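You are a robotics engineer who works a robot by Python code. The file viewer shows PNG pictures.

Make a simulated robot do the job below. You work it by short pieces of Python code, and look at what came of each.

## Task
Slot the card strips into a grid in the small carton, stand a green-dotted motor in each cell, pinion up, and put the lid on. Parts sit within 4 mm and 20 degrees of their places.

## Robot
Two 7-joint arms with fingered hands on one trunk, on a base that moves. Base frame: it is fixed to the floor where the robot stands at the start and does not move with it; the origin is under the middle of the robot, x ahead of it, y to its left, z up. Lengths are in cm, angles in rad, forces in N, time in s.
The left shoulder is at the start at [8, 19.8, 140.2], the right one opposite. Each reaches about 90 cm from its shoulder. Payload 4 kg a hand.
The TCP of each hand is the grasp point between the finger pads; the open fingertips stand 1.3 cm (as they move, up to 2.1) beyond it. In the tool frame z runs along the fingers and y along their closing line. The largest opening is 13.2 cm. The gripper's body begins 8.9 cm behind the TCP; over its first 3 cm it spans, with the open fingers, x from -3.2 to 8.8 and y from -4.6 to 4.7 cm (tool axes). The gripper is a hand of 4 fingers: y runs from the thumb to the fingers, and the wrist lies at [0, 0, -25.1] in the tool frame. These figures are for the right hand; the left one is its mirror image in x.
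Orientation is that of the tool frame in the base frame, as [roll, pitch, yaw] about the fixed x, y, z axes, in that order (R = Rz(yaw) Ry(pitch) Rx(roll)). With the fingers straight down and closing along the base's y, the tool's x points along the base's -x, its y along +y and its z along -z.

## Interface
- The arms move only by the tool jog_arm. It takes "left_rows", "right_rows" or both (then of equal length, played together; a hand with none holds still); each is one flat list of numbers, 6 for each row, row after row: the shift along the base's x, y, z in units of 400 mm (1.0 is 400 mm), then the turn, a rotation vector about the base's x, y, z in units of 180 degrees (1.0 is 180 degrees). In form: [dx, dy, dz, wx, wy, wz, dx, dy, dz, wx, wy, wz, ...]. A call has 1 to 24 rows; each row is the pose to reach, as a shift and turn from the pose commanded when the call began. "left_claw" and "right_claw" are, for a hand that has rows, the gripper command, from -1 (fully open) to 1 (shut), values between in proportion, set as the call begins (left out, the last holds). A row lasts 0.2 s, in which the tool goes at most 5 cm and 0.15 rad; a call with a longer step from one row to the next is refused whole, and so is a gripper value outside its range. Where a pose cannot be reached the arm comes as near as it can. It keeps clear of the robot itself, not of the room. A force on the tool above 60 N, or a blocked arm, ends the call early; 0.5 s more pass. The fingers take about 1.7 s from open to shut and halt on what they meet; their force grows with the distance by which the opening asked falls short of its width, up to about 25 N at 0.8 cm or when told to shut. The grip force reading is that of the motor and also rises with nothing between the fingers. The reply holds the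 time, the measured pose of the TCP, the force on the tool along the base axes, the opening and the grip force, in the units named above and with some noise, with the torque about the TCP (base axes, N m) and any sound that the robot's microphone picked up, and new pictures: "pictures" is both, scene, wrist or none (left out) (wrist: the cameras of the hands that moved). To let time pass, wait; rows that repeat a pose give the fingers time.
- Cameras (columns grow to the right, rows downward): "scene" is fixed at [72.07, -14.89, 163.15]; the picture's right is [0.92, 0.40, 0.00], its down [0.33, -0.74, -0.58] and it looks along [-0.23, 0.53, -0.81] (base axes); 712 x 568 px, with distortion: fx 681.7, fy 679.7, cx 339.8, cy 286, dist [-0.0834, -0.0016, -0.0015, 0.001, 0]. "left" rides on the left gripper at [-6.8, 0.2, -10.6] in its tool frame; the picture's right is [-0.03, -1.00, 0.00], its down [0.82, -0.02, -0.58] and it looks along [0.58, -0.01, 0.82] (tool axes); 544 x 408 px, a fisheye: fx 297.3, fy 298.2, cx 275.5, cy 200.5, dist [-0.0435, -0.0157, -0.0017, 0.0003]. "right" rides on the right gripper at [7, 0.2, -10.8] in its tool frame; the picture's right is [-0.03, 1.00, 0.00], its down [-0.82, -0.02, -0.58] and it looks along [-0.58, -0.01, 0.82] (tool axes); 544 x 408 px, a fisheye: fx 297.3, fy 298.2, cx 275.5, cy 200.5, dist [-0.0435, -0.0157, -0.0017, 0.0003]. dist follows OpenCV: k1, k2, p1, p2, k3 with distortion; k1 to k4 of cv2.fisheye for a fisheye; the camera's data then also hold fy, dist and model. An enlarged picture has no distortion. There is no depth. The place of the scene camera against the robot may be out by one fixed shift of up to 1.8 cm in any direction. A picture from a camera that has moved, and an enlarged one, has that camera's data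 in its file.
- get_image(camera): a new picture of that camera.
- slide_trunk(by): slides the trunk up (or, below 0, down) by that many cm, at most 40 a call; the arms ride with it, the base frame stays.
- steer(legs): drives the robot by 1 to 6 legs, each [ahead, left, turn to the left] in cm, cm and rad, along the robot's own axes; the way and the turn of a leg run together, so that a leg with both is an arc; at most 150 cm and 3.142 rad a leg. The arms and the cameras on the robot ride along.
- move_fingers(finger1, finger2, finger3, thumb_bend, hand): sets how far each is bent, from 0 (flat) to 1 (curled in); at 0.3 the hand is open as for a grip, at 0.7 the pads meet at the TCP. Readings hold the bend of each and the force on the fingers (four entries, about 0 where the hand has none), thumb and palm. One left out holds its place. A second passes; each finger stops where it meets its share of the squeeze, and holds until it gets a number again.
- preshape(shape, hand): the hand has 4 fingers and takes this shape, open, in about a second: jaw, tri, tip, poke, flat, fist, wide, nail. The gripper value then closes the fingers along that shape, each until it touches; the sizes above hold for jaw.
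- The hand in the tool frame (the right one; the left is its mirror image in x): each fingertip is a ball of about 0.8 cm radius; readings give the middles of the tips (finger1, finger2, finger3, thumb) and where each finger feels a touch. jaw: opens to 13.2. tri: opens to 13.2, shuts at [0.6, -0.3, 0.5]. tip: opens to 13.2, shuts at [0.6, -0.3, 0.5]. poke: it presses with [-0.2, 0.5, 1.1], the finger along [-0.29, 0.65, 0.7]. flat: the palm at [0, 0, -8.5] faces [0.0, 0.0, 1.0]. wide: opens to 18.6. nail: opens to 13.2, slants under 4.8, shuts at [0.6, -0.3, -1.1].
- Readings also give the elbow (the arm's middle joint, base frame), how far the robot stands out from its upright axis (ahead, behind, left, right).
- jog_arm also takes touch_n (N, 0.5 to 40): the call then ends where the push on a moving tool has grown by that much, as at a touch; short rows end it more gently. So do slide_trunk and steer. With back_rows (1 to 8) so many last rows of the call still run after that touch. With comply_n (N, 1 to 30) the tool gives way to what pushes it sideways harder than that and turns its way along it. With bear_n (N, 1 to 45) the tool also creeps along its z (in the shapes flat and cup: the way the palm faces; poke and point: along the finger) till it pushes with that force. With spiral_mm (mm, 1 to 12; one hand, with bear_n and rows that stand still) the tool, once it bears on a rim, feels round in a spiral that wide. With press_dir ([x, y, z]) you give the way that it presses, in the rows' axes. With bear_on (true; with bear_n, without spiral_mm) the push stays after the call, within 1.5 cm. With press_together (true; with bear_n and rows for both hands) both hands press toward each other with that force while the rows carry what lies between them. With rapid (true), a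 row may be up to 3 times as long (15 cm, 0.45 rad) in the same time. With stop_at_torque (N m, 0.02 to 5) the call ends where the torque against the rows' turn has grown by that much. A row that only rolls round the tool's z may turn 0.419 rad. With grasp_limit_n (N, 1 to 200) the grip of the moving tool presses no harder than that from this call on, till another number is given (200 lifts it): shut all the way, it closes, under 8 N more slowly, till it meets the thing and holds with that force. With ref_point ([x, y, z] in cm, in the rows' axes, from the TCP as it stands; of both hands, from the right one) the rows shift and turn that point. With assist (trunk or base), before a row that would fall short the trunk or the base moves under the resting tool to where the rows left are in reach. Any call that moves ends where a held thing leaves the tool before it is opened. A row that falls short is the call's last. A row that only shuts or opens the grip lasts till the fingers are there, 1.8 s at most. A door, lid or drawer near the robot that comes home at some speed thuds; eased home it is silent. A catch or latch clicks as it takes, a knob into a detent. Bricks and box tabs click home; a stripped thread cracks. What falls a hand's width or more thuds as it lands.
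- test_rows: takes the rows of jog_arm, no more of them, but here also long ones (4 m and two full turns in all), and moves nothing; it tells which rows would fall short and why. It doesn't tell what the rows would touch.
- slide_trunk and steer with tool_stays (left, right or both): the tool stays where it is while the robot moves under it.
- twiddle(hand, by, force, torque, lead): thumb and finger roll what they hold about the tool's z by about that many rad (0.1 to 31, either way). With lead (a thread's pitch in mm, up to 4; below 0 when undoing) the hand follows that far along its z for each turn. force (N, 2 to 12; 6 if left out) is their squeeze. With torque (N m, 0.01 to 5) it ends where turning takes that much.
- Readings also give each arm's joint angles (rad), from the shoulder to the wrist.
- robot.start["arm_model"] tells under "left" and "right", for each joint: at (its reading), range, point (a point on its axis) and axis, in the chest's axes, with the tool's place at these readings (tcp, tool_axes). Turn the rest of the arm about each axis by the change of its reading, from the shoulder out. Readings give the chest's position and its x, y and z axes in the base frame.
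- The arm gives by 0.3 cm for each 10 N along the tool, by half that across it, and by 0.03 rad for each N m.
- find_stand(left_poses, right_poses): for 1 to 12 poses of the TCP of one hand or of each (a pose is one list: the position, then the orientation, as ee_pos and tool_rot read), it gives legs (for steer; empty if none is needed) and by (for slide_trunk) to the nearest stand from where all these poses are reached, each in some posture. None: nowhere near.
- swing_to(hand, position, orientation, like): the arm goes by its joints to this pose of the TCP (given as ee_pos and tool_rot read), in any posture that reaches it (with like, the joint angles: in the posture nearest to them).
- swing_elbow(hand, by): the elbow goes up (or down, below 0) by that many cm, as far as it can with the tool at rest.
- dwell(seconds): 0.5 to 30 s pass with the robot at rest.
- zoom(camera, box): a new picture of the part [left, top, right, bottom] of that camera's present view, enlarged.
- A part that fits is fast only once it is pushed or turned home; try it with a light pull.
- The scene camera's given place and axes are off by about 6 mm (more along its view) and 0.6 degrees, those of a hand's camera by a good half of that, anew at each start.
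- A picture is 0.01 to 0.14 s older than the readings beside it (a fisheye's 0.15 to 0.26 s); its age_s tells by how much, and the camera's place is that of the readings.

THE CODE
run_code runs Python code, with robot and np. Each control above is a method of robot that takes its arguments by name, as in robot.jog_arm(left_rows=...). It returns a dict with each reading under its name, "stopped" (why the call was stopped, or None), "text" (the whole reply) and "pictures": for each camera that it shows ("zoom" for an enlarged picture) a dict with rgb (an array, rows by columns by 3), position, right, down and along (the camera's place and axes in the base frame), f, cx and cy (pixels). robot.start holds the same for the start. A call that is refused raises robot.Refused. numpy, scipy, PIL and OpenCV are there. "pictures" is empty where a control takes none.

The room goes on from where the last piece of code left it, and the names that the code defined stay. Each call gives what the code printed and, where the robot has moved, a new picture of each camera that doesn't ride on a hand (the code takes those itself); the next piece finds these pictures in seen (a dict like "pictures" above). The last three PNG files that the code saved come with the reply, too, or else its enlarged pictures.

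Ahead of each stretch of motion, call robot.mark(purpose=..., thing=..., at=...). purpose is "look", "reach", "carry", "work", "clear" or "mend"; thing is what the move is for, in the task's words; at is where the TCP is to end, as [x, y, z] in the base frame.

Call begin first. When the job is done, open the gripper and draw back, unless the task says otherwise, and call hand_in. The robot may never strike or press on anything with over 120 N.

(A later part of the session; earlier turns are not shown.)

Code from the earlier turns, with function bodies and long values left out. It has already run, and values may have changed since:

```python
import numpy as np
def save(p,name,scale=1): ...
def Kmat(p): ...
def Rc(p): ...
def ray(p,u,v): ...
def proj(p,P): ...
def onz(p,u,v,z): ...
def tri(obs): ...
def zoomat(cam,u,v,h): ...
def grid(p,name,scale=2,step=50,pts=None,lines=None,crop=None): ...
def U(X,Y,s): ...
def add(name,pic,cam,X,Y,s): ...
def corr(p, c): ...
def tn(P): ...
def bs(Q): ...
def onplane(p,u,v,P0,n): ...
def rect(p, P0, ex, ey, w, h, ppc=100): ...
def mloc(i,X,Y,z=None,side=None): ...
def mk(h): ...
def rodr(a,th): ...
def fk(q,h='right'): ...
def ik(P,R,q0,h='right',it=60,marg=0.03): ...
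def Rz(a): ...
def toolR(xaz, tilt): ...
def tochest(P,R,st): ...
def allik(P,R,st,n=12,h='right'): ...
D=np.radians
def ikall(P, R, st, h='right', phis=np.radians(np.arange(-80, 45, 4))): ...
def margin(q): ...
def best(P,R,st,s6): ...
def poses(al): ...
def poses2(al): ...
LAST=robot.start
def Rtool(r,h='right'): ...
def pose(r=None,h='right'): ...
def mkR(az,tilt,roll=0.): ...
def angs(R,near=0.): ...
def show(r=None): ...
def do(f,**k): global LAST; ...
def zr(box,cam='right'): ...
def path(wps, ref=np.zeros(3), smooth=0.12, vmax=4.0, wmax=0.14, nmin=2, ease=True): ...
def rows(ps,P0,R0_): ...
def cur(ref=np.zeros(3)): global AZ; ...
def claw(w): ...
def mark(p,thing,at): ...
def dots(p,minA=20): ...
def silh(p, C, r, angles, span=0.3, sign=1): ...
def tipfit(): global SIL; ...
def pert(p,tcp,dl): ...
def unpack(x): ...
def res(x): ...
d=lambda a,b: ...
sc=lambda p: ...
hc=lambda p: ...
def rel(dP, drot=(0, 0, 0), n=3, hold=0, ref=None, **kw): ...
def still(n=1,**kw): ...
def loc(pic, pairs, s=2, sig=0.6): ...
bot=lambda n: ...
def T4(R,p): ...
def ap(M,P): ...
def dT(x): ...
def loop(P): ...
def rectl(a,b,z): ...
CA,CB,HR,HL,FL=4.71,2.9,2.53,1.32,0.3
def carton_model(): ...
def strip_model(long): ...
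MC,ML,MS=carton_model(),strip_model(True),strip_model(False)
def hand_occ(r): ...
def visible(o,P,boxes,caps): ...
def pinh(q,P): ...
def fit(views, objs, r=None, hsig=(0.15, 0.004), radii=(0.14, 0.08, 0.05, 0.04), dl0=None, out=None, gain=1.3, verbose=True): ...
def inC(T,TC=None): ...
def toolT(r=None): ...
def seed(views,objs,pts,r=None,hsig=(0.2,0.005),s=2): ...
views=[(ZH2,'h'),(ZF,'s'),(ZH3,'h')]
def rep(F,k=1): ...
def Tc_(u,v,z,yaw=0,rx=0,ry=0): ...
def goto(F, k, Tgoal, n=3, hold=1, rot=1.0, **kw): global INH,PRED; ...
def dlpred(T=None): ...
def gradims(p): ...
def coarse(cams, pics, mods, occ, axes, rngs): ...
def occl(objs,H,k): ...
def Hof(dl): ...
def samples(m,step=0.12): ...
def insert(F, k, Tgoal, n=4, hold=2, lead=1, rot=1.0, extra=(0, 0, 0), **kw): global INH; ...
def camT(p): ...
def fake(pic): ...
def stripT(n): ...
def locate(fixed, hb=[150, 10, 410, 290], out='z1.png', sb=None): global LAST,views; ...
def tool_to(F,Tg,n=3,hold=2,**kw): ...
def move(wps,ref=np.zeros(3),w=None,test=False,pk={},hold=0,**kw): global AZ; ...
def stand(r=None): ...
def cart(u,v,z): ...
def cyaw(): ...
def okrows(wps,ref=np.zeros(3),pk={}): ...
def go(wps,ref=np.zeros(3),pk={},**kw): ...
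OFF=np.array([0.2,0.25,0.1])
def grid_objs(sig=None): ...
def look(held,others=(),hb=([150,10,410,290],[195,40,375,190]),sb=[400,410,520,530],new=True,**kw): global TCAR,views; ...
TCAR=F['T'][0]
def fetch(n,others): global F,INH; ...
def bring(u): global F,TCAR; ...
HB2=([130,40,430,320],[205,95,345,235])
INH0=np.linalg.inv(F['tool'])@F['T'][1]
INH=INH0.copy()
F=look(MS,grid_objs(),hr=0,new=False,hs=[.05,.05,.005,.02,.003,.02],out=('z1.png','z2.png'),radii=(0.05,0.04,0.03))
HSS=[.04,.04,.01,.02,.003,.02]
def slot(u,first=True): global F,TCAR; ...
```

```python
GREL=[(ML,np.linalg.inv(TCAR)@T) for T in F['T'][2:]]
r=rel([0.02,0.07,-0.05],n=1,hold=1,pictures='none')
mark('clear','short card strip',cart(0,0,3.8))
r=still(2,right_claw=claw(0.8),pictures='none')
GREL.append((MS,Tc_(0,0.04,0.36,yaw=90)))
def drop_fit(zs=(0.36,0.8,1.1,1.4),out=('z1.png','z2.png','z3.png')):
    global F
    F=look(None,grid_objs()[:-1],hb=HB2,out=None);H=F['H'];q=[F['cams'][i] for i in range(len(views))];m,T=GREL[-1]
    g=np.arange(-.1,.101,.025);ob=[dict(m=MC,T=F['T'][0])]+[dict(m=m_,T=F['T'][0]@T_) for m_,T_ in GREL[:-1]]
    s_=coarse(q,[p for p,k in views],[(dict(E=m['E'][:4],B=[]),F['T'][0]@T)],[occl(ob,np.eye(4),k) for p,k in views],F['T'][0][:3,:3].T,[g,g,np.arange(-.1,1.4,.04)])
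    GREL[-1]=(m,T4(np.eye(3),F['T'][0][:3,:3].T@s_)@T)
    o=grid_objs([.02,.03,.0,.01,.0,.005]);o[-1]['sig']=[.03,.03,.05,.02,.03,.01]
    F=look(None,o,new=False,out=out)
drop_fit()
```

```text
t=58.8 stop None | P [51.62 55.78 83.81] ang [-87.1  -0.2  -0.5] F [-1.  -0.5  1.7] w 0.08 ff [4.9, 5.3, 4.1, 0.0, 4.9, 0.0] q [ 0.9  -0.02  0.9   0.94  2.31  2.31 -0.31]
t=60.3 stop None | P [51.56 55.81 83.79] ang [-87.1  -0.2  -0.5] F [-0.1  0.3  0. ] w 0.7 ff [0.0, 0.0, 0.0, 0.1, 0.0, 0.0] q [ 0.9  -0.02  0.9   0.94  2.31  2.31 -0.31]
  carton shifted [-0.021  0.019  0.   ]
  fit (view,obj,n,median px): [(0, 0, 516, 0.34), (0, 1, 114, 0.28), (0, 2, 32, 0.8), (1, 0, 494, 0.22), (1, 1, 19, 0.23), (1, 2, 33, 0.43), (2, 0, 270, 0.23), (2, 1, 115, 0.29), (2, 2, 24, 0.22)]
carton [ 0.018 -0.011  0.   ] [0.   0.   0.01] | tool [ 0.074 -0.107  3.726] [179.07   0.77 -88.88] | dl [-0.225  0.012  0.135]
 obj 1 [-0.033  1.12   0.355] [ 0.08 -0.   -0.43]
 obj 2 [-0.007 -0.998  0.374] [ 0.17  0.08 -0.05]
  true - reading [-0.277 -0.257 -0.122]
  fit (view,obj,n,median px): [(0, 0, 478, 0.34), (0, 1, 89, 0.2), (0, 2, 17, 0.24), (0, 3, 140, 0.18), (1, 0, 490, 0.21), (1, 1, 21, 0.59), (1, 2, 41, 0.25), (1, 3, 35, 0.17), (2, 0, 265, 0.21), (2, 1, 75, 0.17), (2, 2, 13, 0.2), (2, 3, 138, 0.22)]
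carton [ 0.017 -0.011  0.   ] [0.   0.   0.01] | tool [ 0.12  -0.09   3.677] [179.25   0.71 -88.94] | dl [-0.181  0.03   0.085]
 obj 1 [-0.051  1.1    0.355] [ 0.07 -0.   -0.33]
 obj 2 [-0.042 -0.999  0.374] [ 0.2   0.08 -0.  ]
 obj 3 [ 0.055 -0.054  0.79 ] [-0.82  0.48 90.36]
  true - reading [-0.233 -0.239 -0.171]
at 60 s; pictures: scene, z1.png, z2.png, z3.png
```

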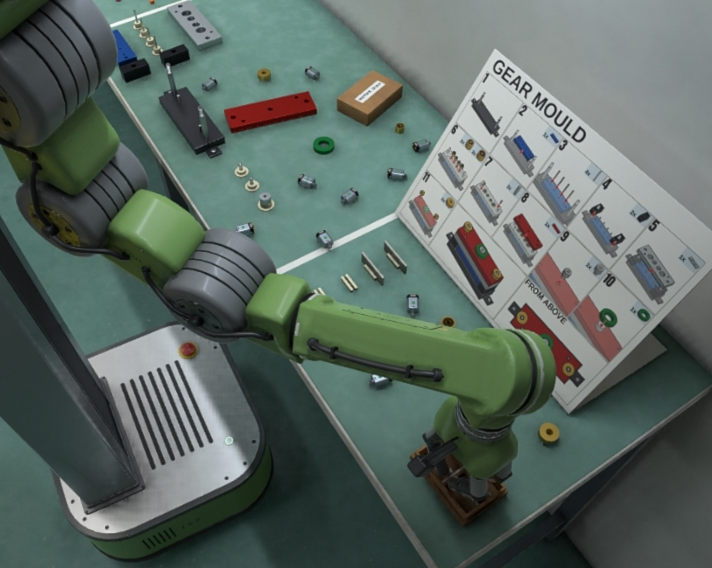

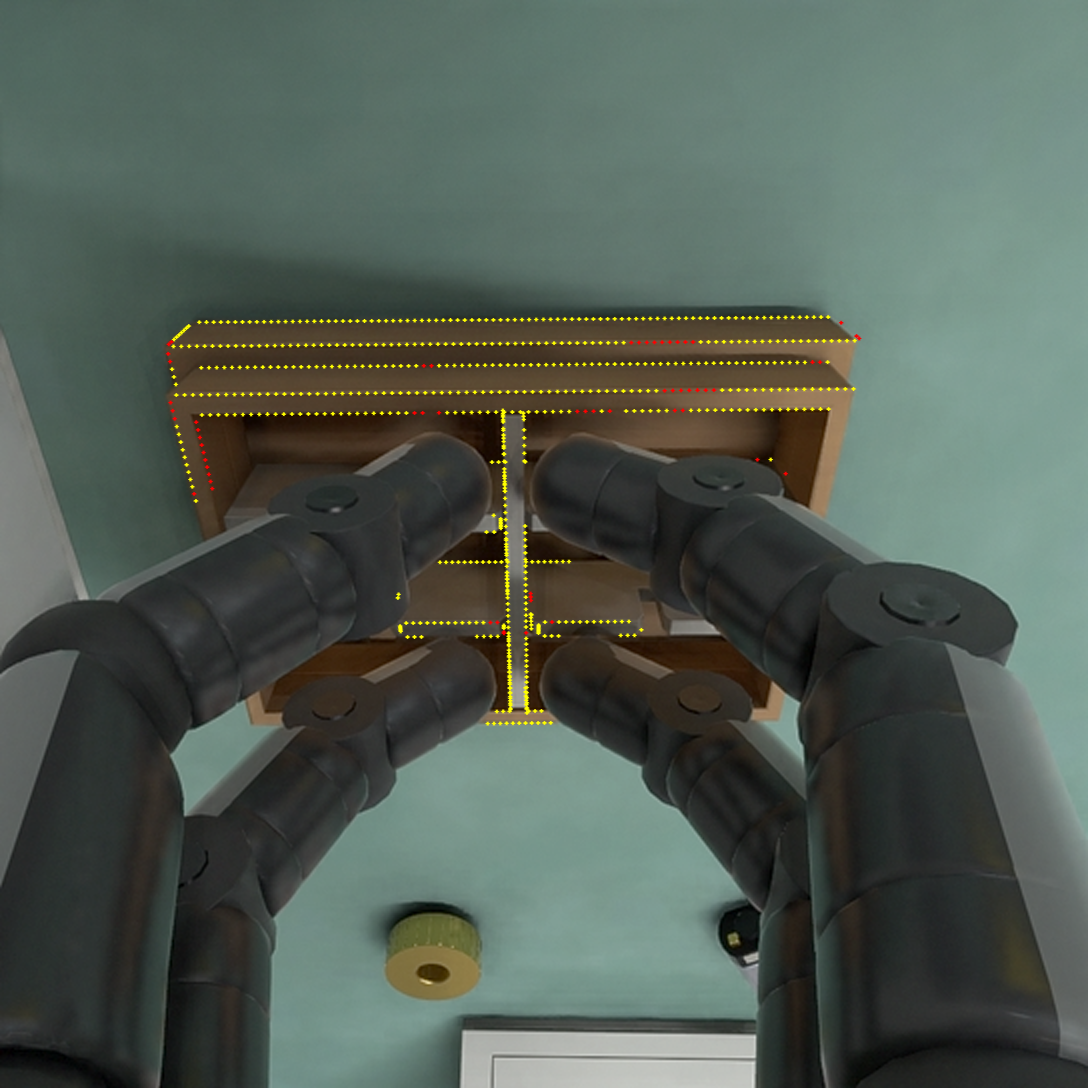

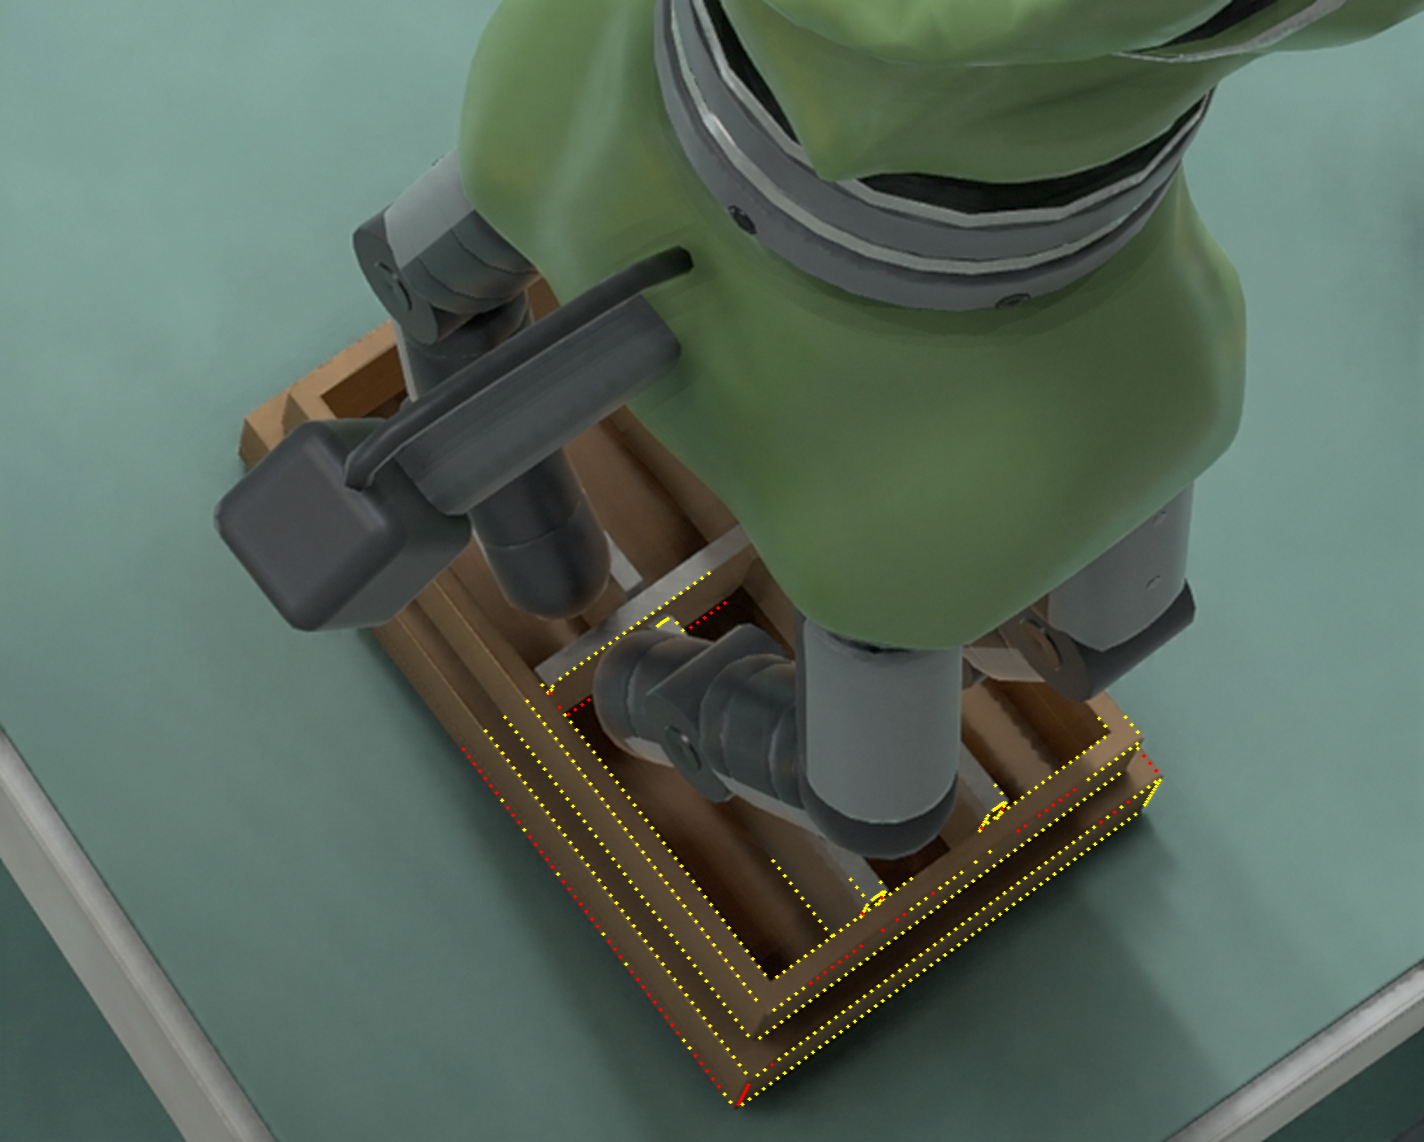

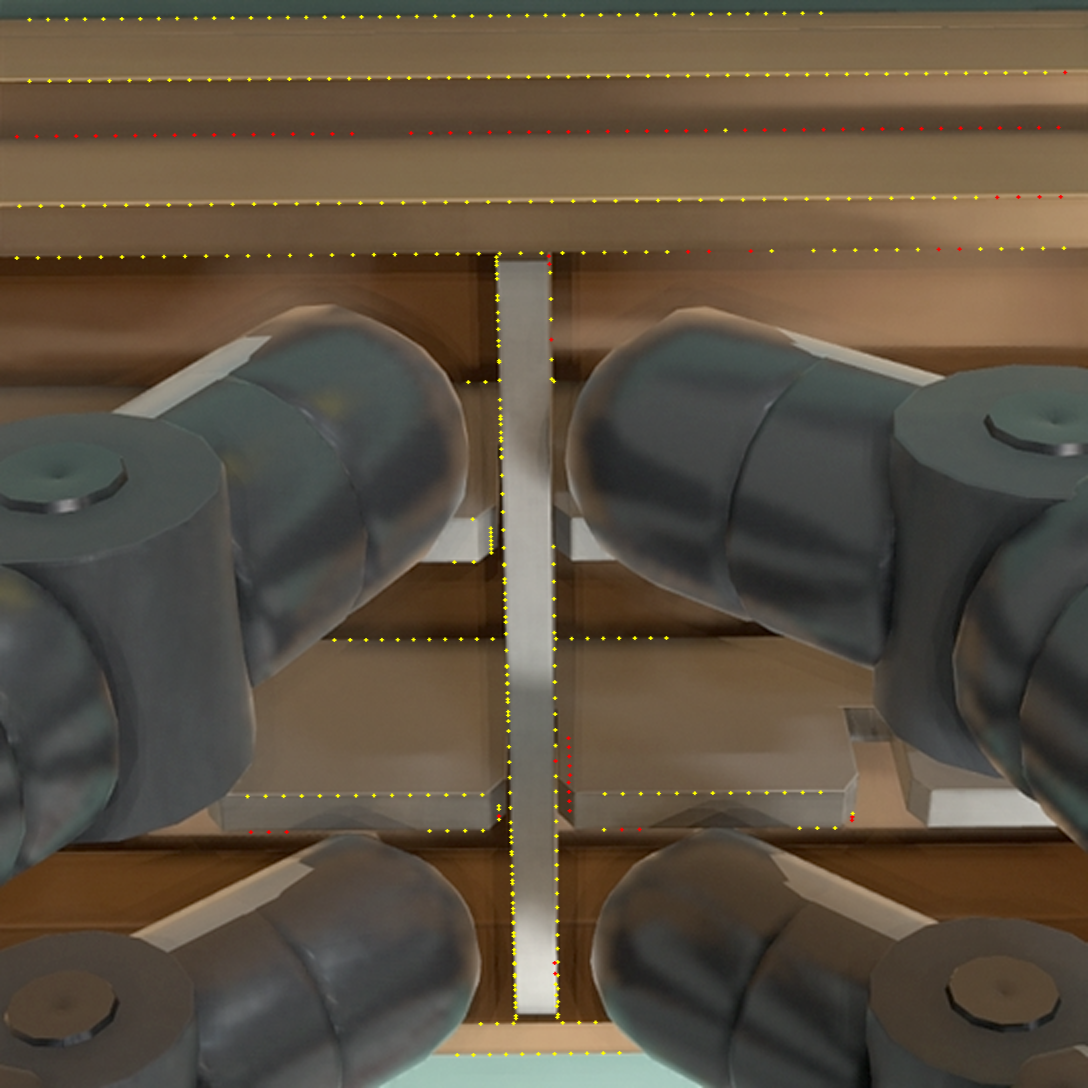

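```python
MC0=MC
GREL=[(ML,Tc_(-0.02,1.09,0.36,yaw=-0.4)),(ML,Tc_(0.015,-1.0,0.36)),(MS,Tc_(0,0.04,0.36,yaw=90.3))]
def merge():
    global MC
    E=[e for e in MC0['E'] if not(abs(e[0][2]-HL)<1e-6 and abs(e[1][2]-HL)<1e-6 and abs(abs(e[0][0])-(CA+.3))<1e-6)];B=list(MC0['B'])
    for m,T in GREL:
        E+=[(ap(T,a_),ap(T,b_)) for a_,b_ in m['E'] if m.get('keep') or max(a_[2],b_[2])>0.5]
        B+=[(ap(T,c),np.abs(np.round(T[:3,:3]))@np.array(h)) for c,h in m['B']]
    MC=dict(E=E,B=B)
merge();grid_objs0=grid_objs
def grid_objs(sig=None): return []
F=look(None,new=False,out=None);TCAR=F['T'][0]
fetch('S2',['S3'])
bring_ok=LAST['right_finger forces'][0]>2
z=zr([405,420,515,530],'scene');grid(z,'z3.png',2)
```

```text
carton shifted [ 0.001 -0.02   0.   ]
  fit (view,obj,n,median px): [(0, 0, 692, 0.3), (1, 0, 453, 0.25), (2, 0, 472, 0.31)]
carton [0.015 0.004 0.   ] [0.   0.   0.03] | tool [ 0.089 -0.086  3.671] [179.35   0.68 -89.  ] | dl [-0.215  0.028  0.08 ]
  true - reading [-0.266 -0.241 -0.177]
t=65.1 stop None | P [18.7  64.24 84.54] ang [-180.    -0.2   -0.2] F [-0.1  0.9  0.3] w 0.88 ff [0.0, 0.1, 0.0, 0.0, 0.0, 0.0] q [ 0.06 -0.23  0.58  1.7   1.9   2.8   1.76]
  fit (view,obj,n,median px): [(0, 0, 214, 0.28), (0, 1, 88, 0.16)]
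  tool [ 0.02  -0.226  4.5  ] [ 179.99    0.22 -179.77] dl [ 0.169 -0.108  0.13 ] sd [0.012 0.009 0.019] true - reading [-0.055 -0.184 -0.098]
t=66.2 stop None | P [18.76 64.62 82.4 ] ang [179.8   0.1  -0.1] F [-0.4 -0.   0.1] w 1.39 ff [0.0, 0.0, 0.1, 0.0, 0.0, 0.0] q [ 0.06 -0.16  0.42  1.74  2.02  2.67  1.88]
  fit (view,obj,n,median px): [(0, 0, 227, 0.37), (0, 1, 64, 0.19)]
  tool [0.064 0.207 2.26 ] [179.6    0.01 179.73] dl [ 0.106 -0.276  0.121] sd [0.006 0.004 0.018] true - reading [-0.068 -0.13  -0.198]
at 66 s; pictures: scene, z2.png, z1.png, z3.png
```

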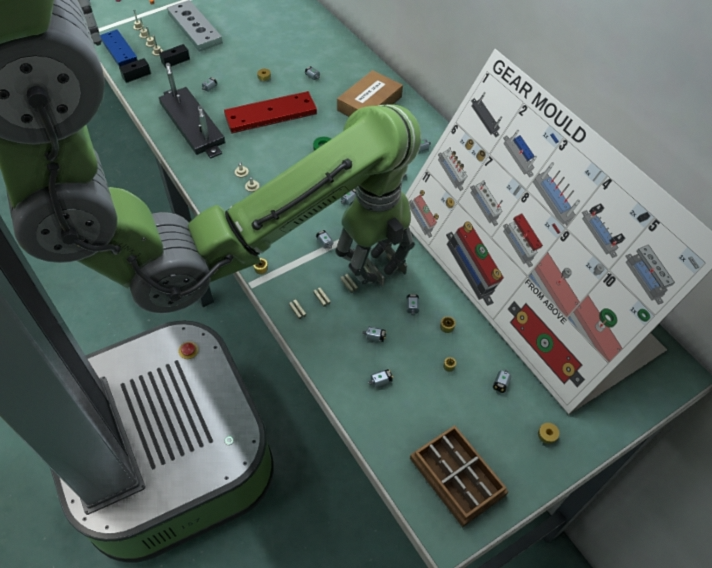

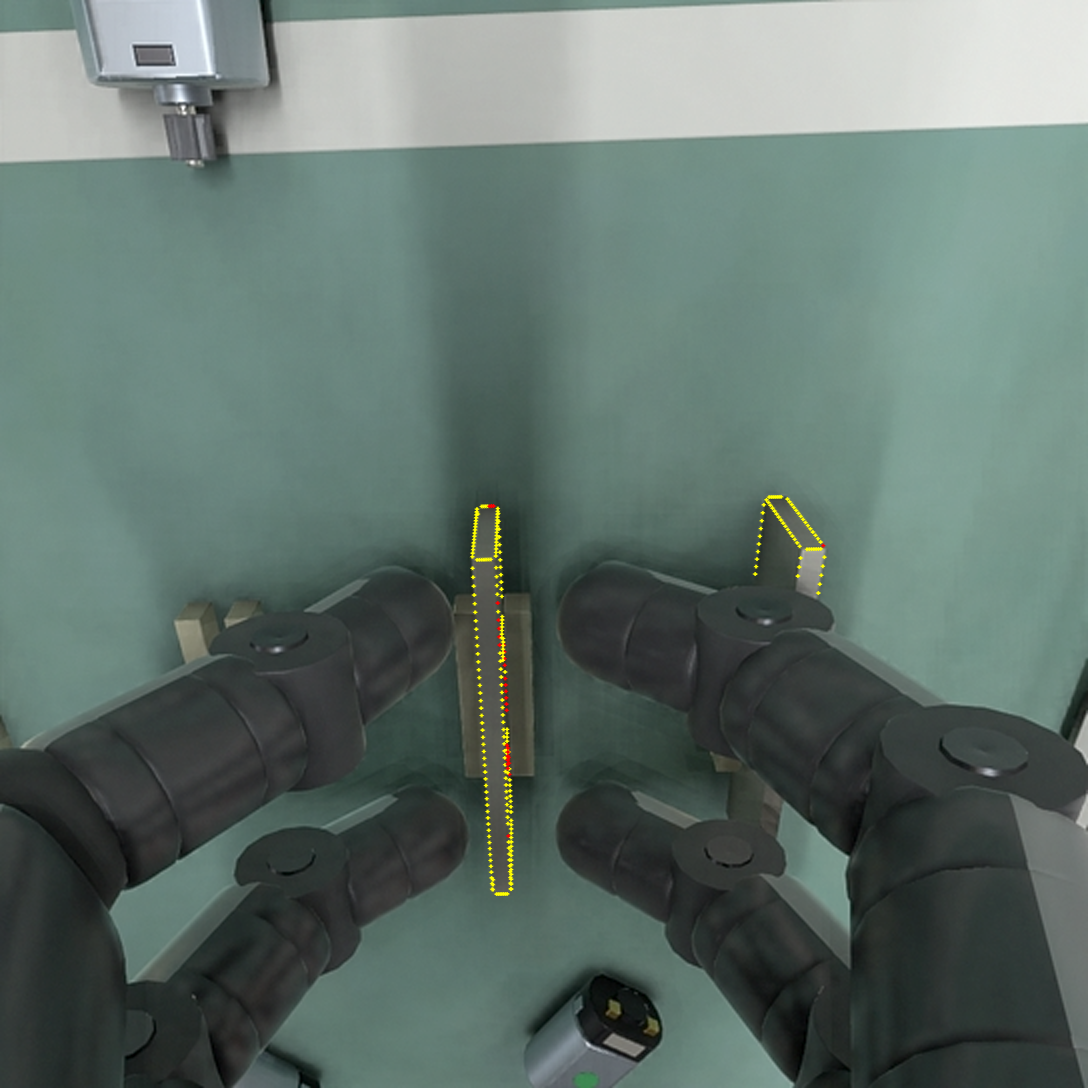

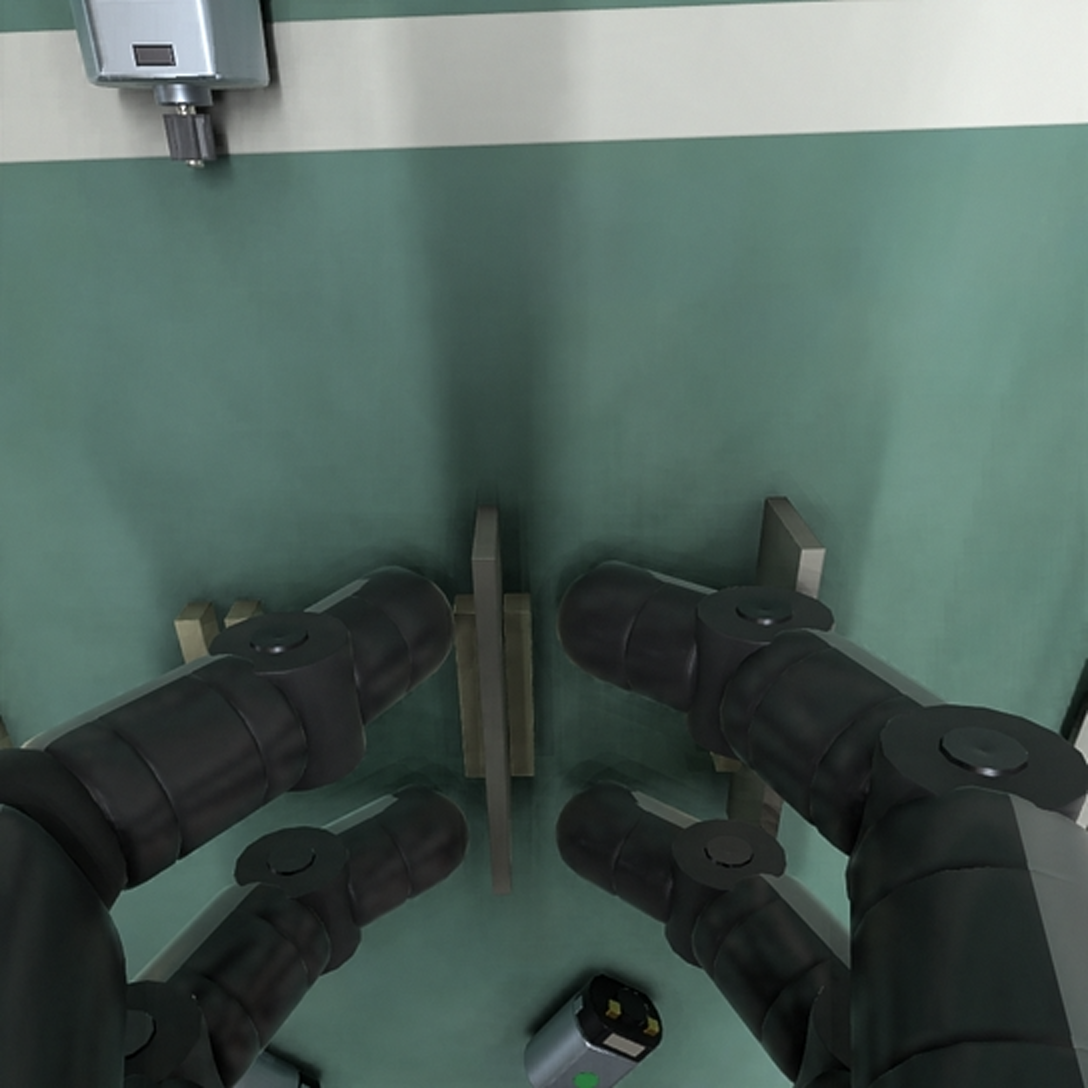

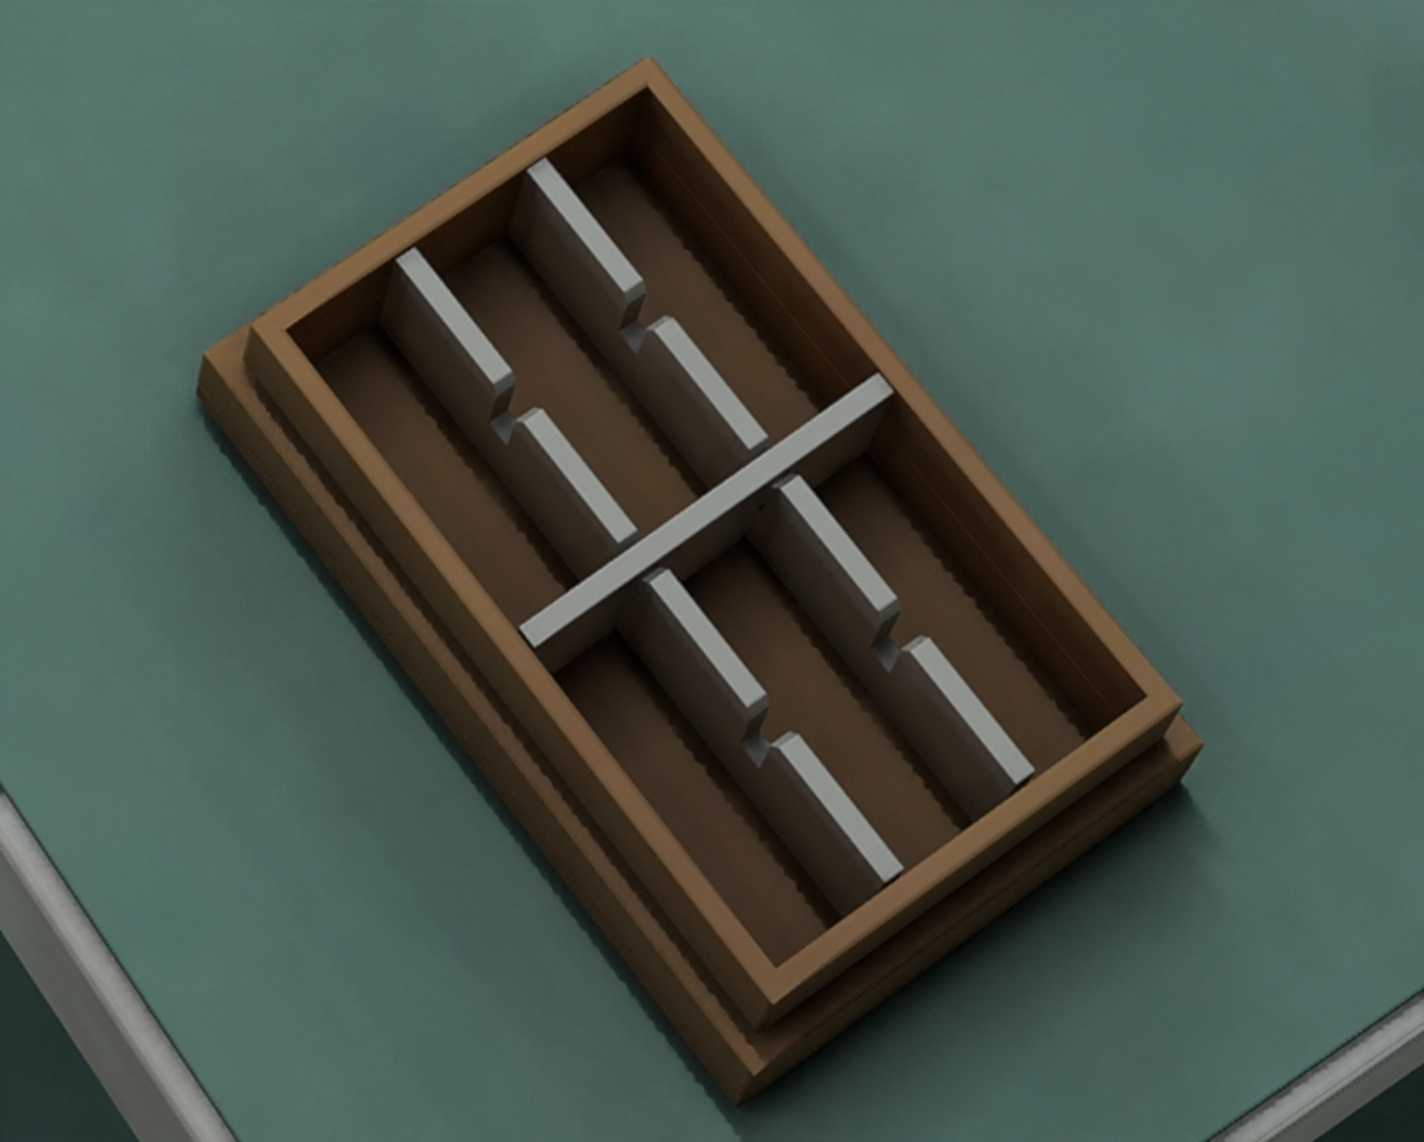

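```python
r=rel([0,-0.18,0],n=1,hold=1,pictures='none')
r=still(1,right_claw=1.0,grasp_limit_n=5,pictures='none');print(r['right_fingertips'],r.get('right_touch'))
INH=T4(np.diag([-1,1,-1.]),[0.06,0.03,2.15])
assert min(r['right_finger forces'][:3])>2
OFF=np.array([0.25,0.25,0.17]);HSS=[.04,.04,.01,.02,.003,.02]
def bring(u):
    global F,TCAR
    c=cur();tg=cart(u,INH[0,3]+0.03,2.85+INH[2,3])+OFF;az=D(-90)+cyaw();mark('carry','short card strip',tg)
    go([[c[0],c[1],85.0,c[3],0],[c[0]+3,c[1]-0.5,87,c[3]+0.1*(az-c[3]),0],[tg[0]-3,tg[1]+0.7,86.8,az-0.05*(az-c[3]),0],[*tg,az,0]],pk=dict(smooth=0.04,vmax=3.3),hold=3)
    F=look(MS,[],hr=0.075,hs=HSS,hb=HB2,out=('z1.png','z2.png','z3.png'));TCAR=F['T'][0]
bring(2.425)
```

```text
t=66.9 stop None | P [18.65 64.48 82.28] ang [179.9   0.1  -0.1] F [0.8 0.3 0.2] w 1.39 ff [0.0, 0.1, 0.0, 0.0, 0.1, 0.0] q [ 0.06 -0.16  0.42  1.74  2.02  2.67  1.88]
t=68.0 stop None | P [18.65 64.48 82.27] ang [179.9   0.1   0. ] F [-0.3  0.8  0.4] w 0.04 ff [4.0, 4.0, 3.8, 0.1, 4.1, 0.0] q [ 0.06 -0.16  0.42  1.74  2.02  2.67  1.88]
[[1.74, 0.85, 0.46], [-1.84, 0.64, 0.58], [-1.76, -0.8, 0.42], [1.85, -0.72, 0.53]] [[1.9, 0.12, 0.5], [-1.79, 0.12, 0.45], [-1.9, -0.28, 0.49], [1.85, -0.1, 0.55]]
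t=72.4 stop None | P [53.94 55.95 85.37] ang [-88.4   0.1  -0.1] F [-0.3  0.5 -0.8] w 0.04 ff [4.4, 4.0, 4.0, 0.0, 4.3, 0.0] q [ 0.92  0.09  0.84  0.9   2.28  2.33 -0.32]
  carton shifted [-0.02  -0.001  0.   ]
  fit (view,obj,n,median px): [(0, 0, 710, 0.25), (0, 1, 154, 0.19), (1, 0, 399, 0.48), (1, 1, 10, 0.31), (2, 0, 275, 0.51), (2, 1, 135, 0.16)]
carton [-0.003 -0.007  0.   ] [0.   0.   0.07] | tool [2.677 0.07  5.227] [179.33   0.41 -90.24] | dl [-0.15   0.084 -0.063]
 obj 1 [2.602 0.053 3.147] [ 1.8  -0.36 89.09]
 in hand [0.032 0.051 2.08 ] [-178.87   -0.03 -179.33]
  true - reading [-0.083 -0.153 -0.201]
at 72 s; pictures: scene, z1.png, z2.png, z3.png
```

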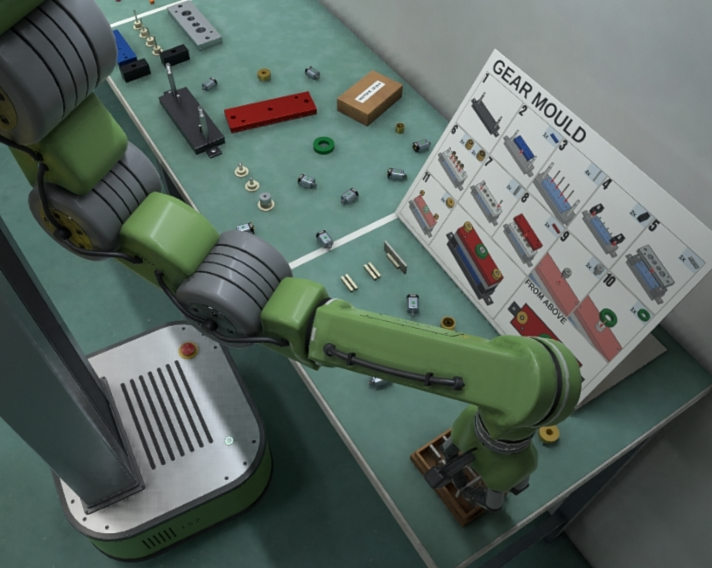

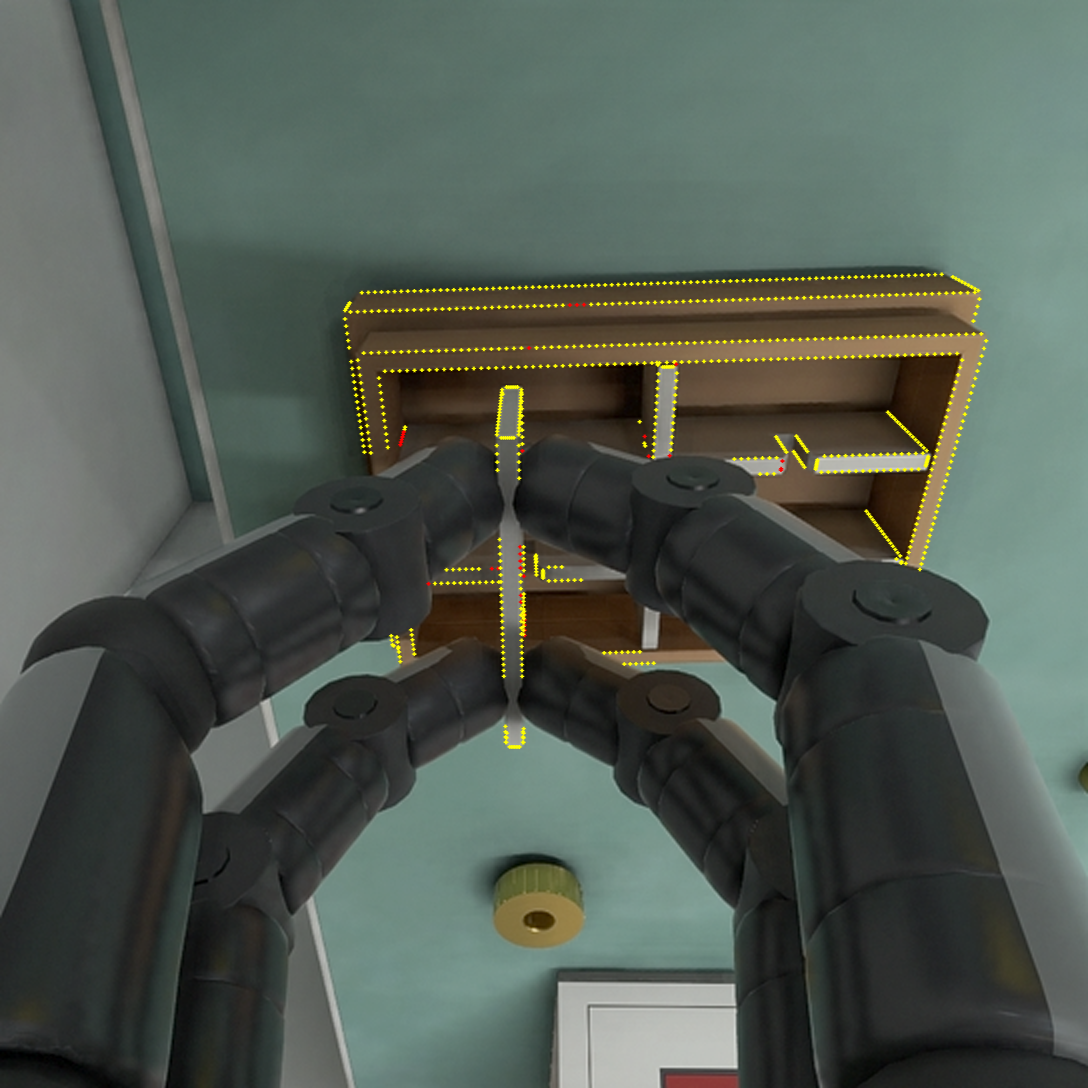

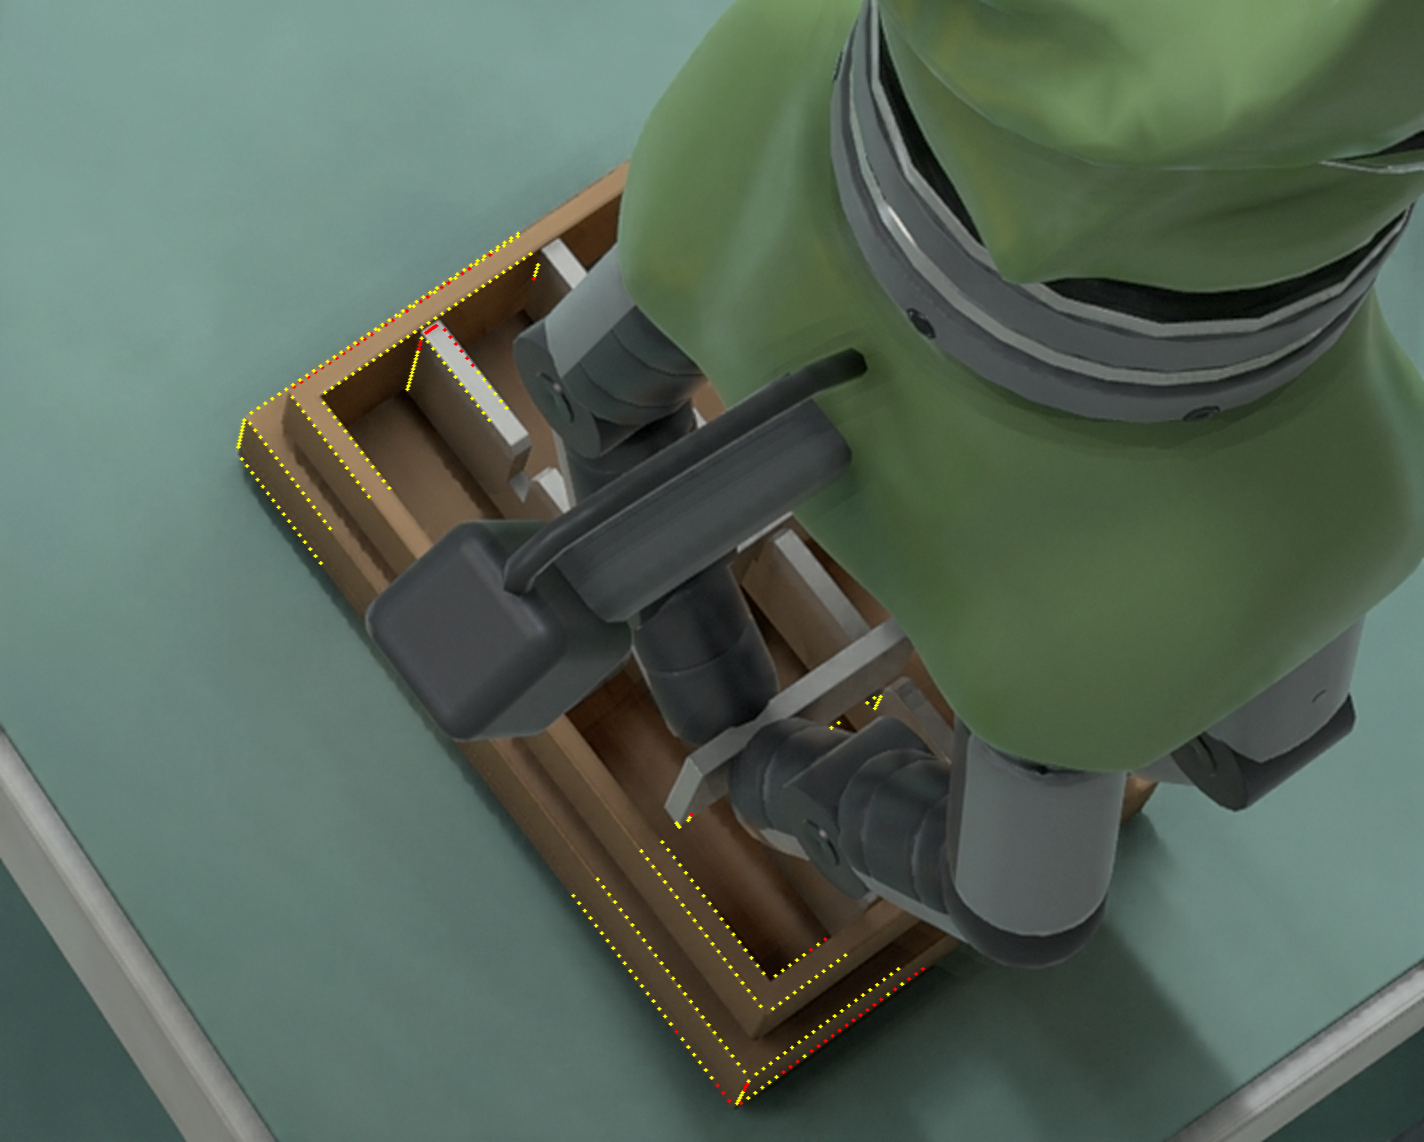

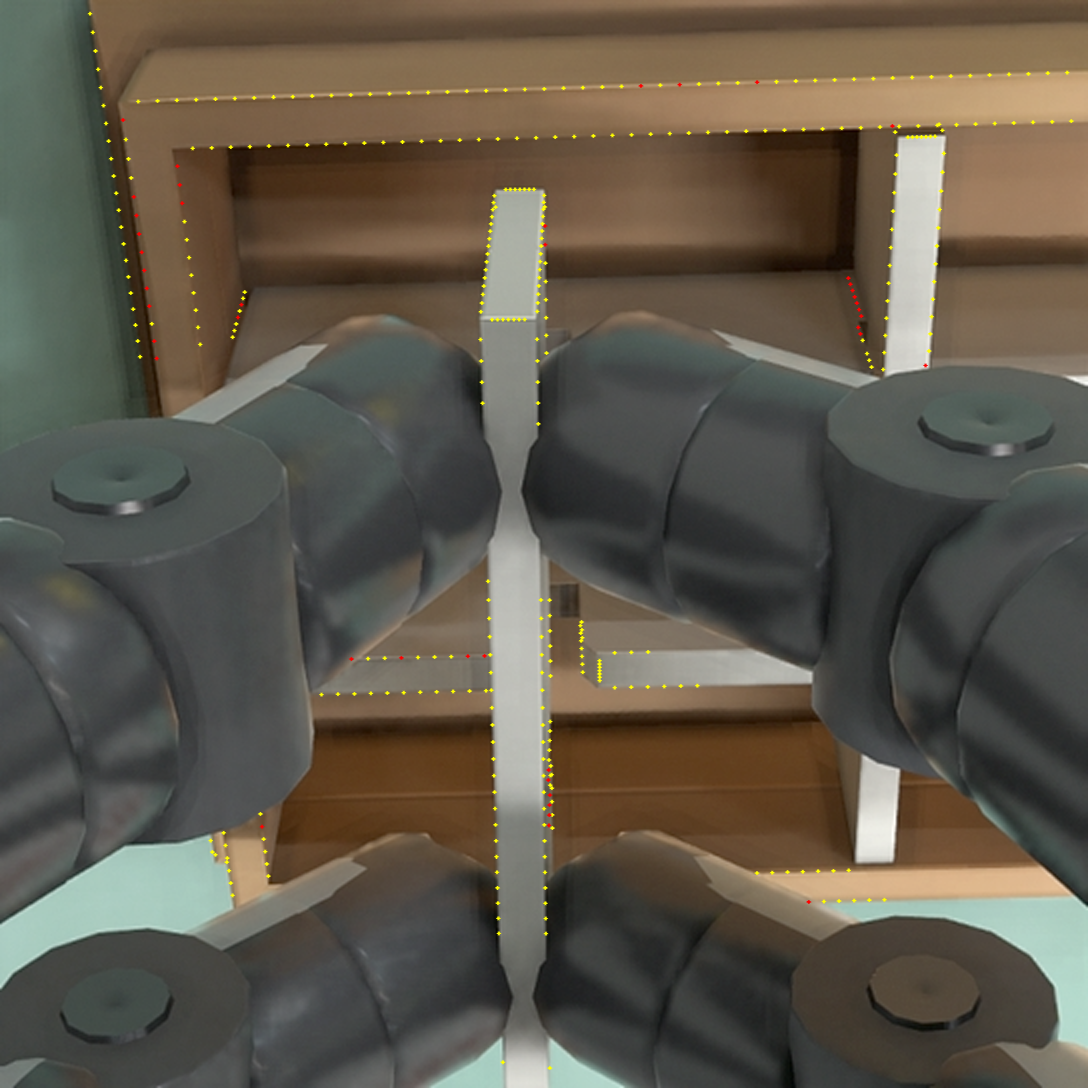

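```python
HB_S=[((0,0,-12.8),(3.2,4.7,4.1)),((-4,0,-11.6),(1.4,1.2,2)),((7.5,0.3,-11.8),(1.5,1.4,1.5)),((4.5,0.3,-12.3),(2.3,0.7,1.0))]
def slot(u):
    global F,TCAR
    TCAR=F['T'][0];p_,a_=inC(F['T'][1],F['T'][0])
    for k in range(3):
        g=0.85;goal=p_+g*(np.array([u,0.025,2.72])-p_)
        goto(F,1,Tc_(*goal,yaw=90.3 if abs(a_[2]-90.3)>0.7 else a_[2],rx=a_[0] if abs(a_[0])<1 else 0,ry=a_[1] if abs(a_[1])<1 else 0),n=2 if k==0 else 1,hold=3)
        F=look(MS,[],hr=0.025,hs=HSS,hb=HB2,out=('z1.png',));TCAR=F['T'][0];p_,a_=inC(F['T'][1],F['T'][0])
        if abs(p_[0]-u)<0.09 and abs(p_[1]-0.025)<0.06: break
    else: return False
    insert(F,1,Tc_(u,0.025,1.6,yaw=90),n=4,hold=2,lead=1,rot=0,touch_n=3);print(LAST.get('right_mean force'))
    F=look(MS,[],hr=0.025,hs=HSS,hb=HB2,out=('z1.png','z2.png','z3.png'));TCAR=F['T'][0];return True
slot(2.425)
```

```text
t=73.6 stop None | P [53.75 56.11 84.89] ang [-86.9   0.2   1.5] F [ 1.5 -0.6  0.2] w 0.04 ff [4.7, 3.6, 3.6, 0.0, 4.7, 0.1] q [ 0.91  0.06  0.84  0.94  2.29  2.29 -0.31]
  fit (view,obj,n,median px): [(0, 0, 721, 0.33), (0, 1, 157, 0.19), (1, 0, 484, 0.49), (1, 1, 91, 0.24), (2, 0, 308, 0.55), (2, 1, 140, 0.36)]
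carton [-0.003  0.002  0.   ] [0.   0.   0.01] | tool [2.354 0.131 4.846] [-178.39    0.17  -88.93] | dl [-0.301 -0.044  0.121]
 obj 1 [2.369 0.104 2.743] [-2.13 -0.16 90.39]
 in hand [0.033 0.045 2.102] [ 179.48   -0.03 -179.33]
  true - reading [-0.219 -0.26  -0.102]
t=74.5 stop None | P [53.84 56.12 85.  ] ang [-87.    0.1  -0.3] F [-0.1  0.8  0.2] w 0.04 ff [4.7, 3.7, 3.7, 0.0, 4.8, 0.0] q [ 0.92  0.09  0.84  0.9   2.29  2.31 -0.34]
  fit (view,obj,n,median px): [(0, 0, 725, 0.27), (0, 1, 160, 0.11), (1, 0, 461, 0.47), (1, 1, 91, 0.18), (2, 0, 313, 0.54), (2, 1, 141, 0.15)]
carton [-0.001 -0.001  0.   ] [ 0.    0.   -0.01] | tool [2.41  0.067 4.805] [179.72   0.34 -88.94] | dl [-0.142 -0.07   0.023]
 obj 1 [2.365 0.035 2.732] [-0.04 -0.03 90.26]
 in hand [0.044 0.036 2.073] [ 179.68   -0.31 -179.21]
  true - reading [-0.256 -0.327 -0.253]
t=75.8 stop stopped in row 4 (right hand): the force on the tool changed by as much as was asked; the commanded pose now lies on the row's line, as far along as the tool got | P [53.88 56.   84.65] ang [-87.    0.1  -0.3] F [ 0.  -0.7 -0.6] w 0.04 ff [4.7, 4.1, 4.0, 0.0, 4.6, 0.0] q [ 0.92  0.09  0.82  0.9   2.3   2.3  -0.33]
None
  carton shifted [0.019 0.041 0.   ]
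  fit (view,obj,n,median px): [(0, 0, 697, 0.32), (0, 1, 155, 0.09), (1, 0, 433, 0.39), (1, 1, 88, 0.25), (2, 0, 346, 0.5), (2, 1, 138, 0.14)]
carton [ 0.005 -0.006  0.   ] [0.   0.   0.07] | tool [ 2.446 -0.003  4.596] [179.32   0.53 -88.84] | dl [-0.364 -0.063  0.1  ]
 obj 1 [ 2.381 -0.031  2.497] [ 0.34 -0.35 90.53]
 in hand [0.047 0.041 2.099] [ 179.65   -0.17 -179.37]
  true - reading [-0.236 -0.241 -0.112]
at 76 s; pictures: scene, z1.png, z2.png, z3.png
```

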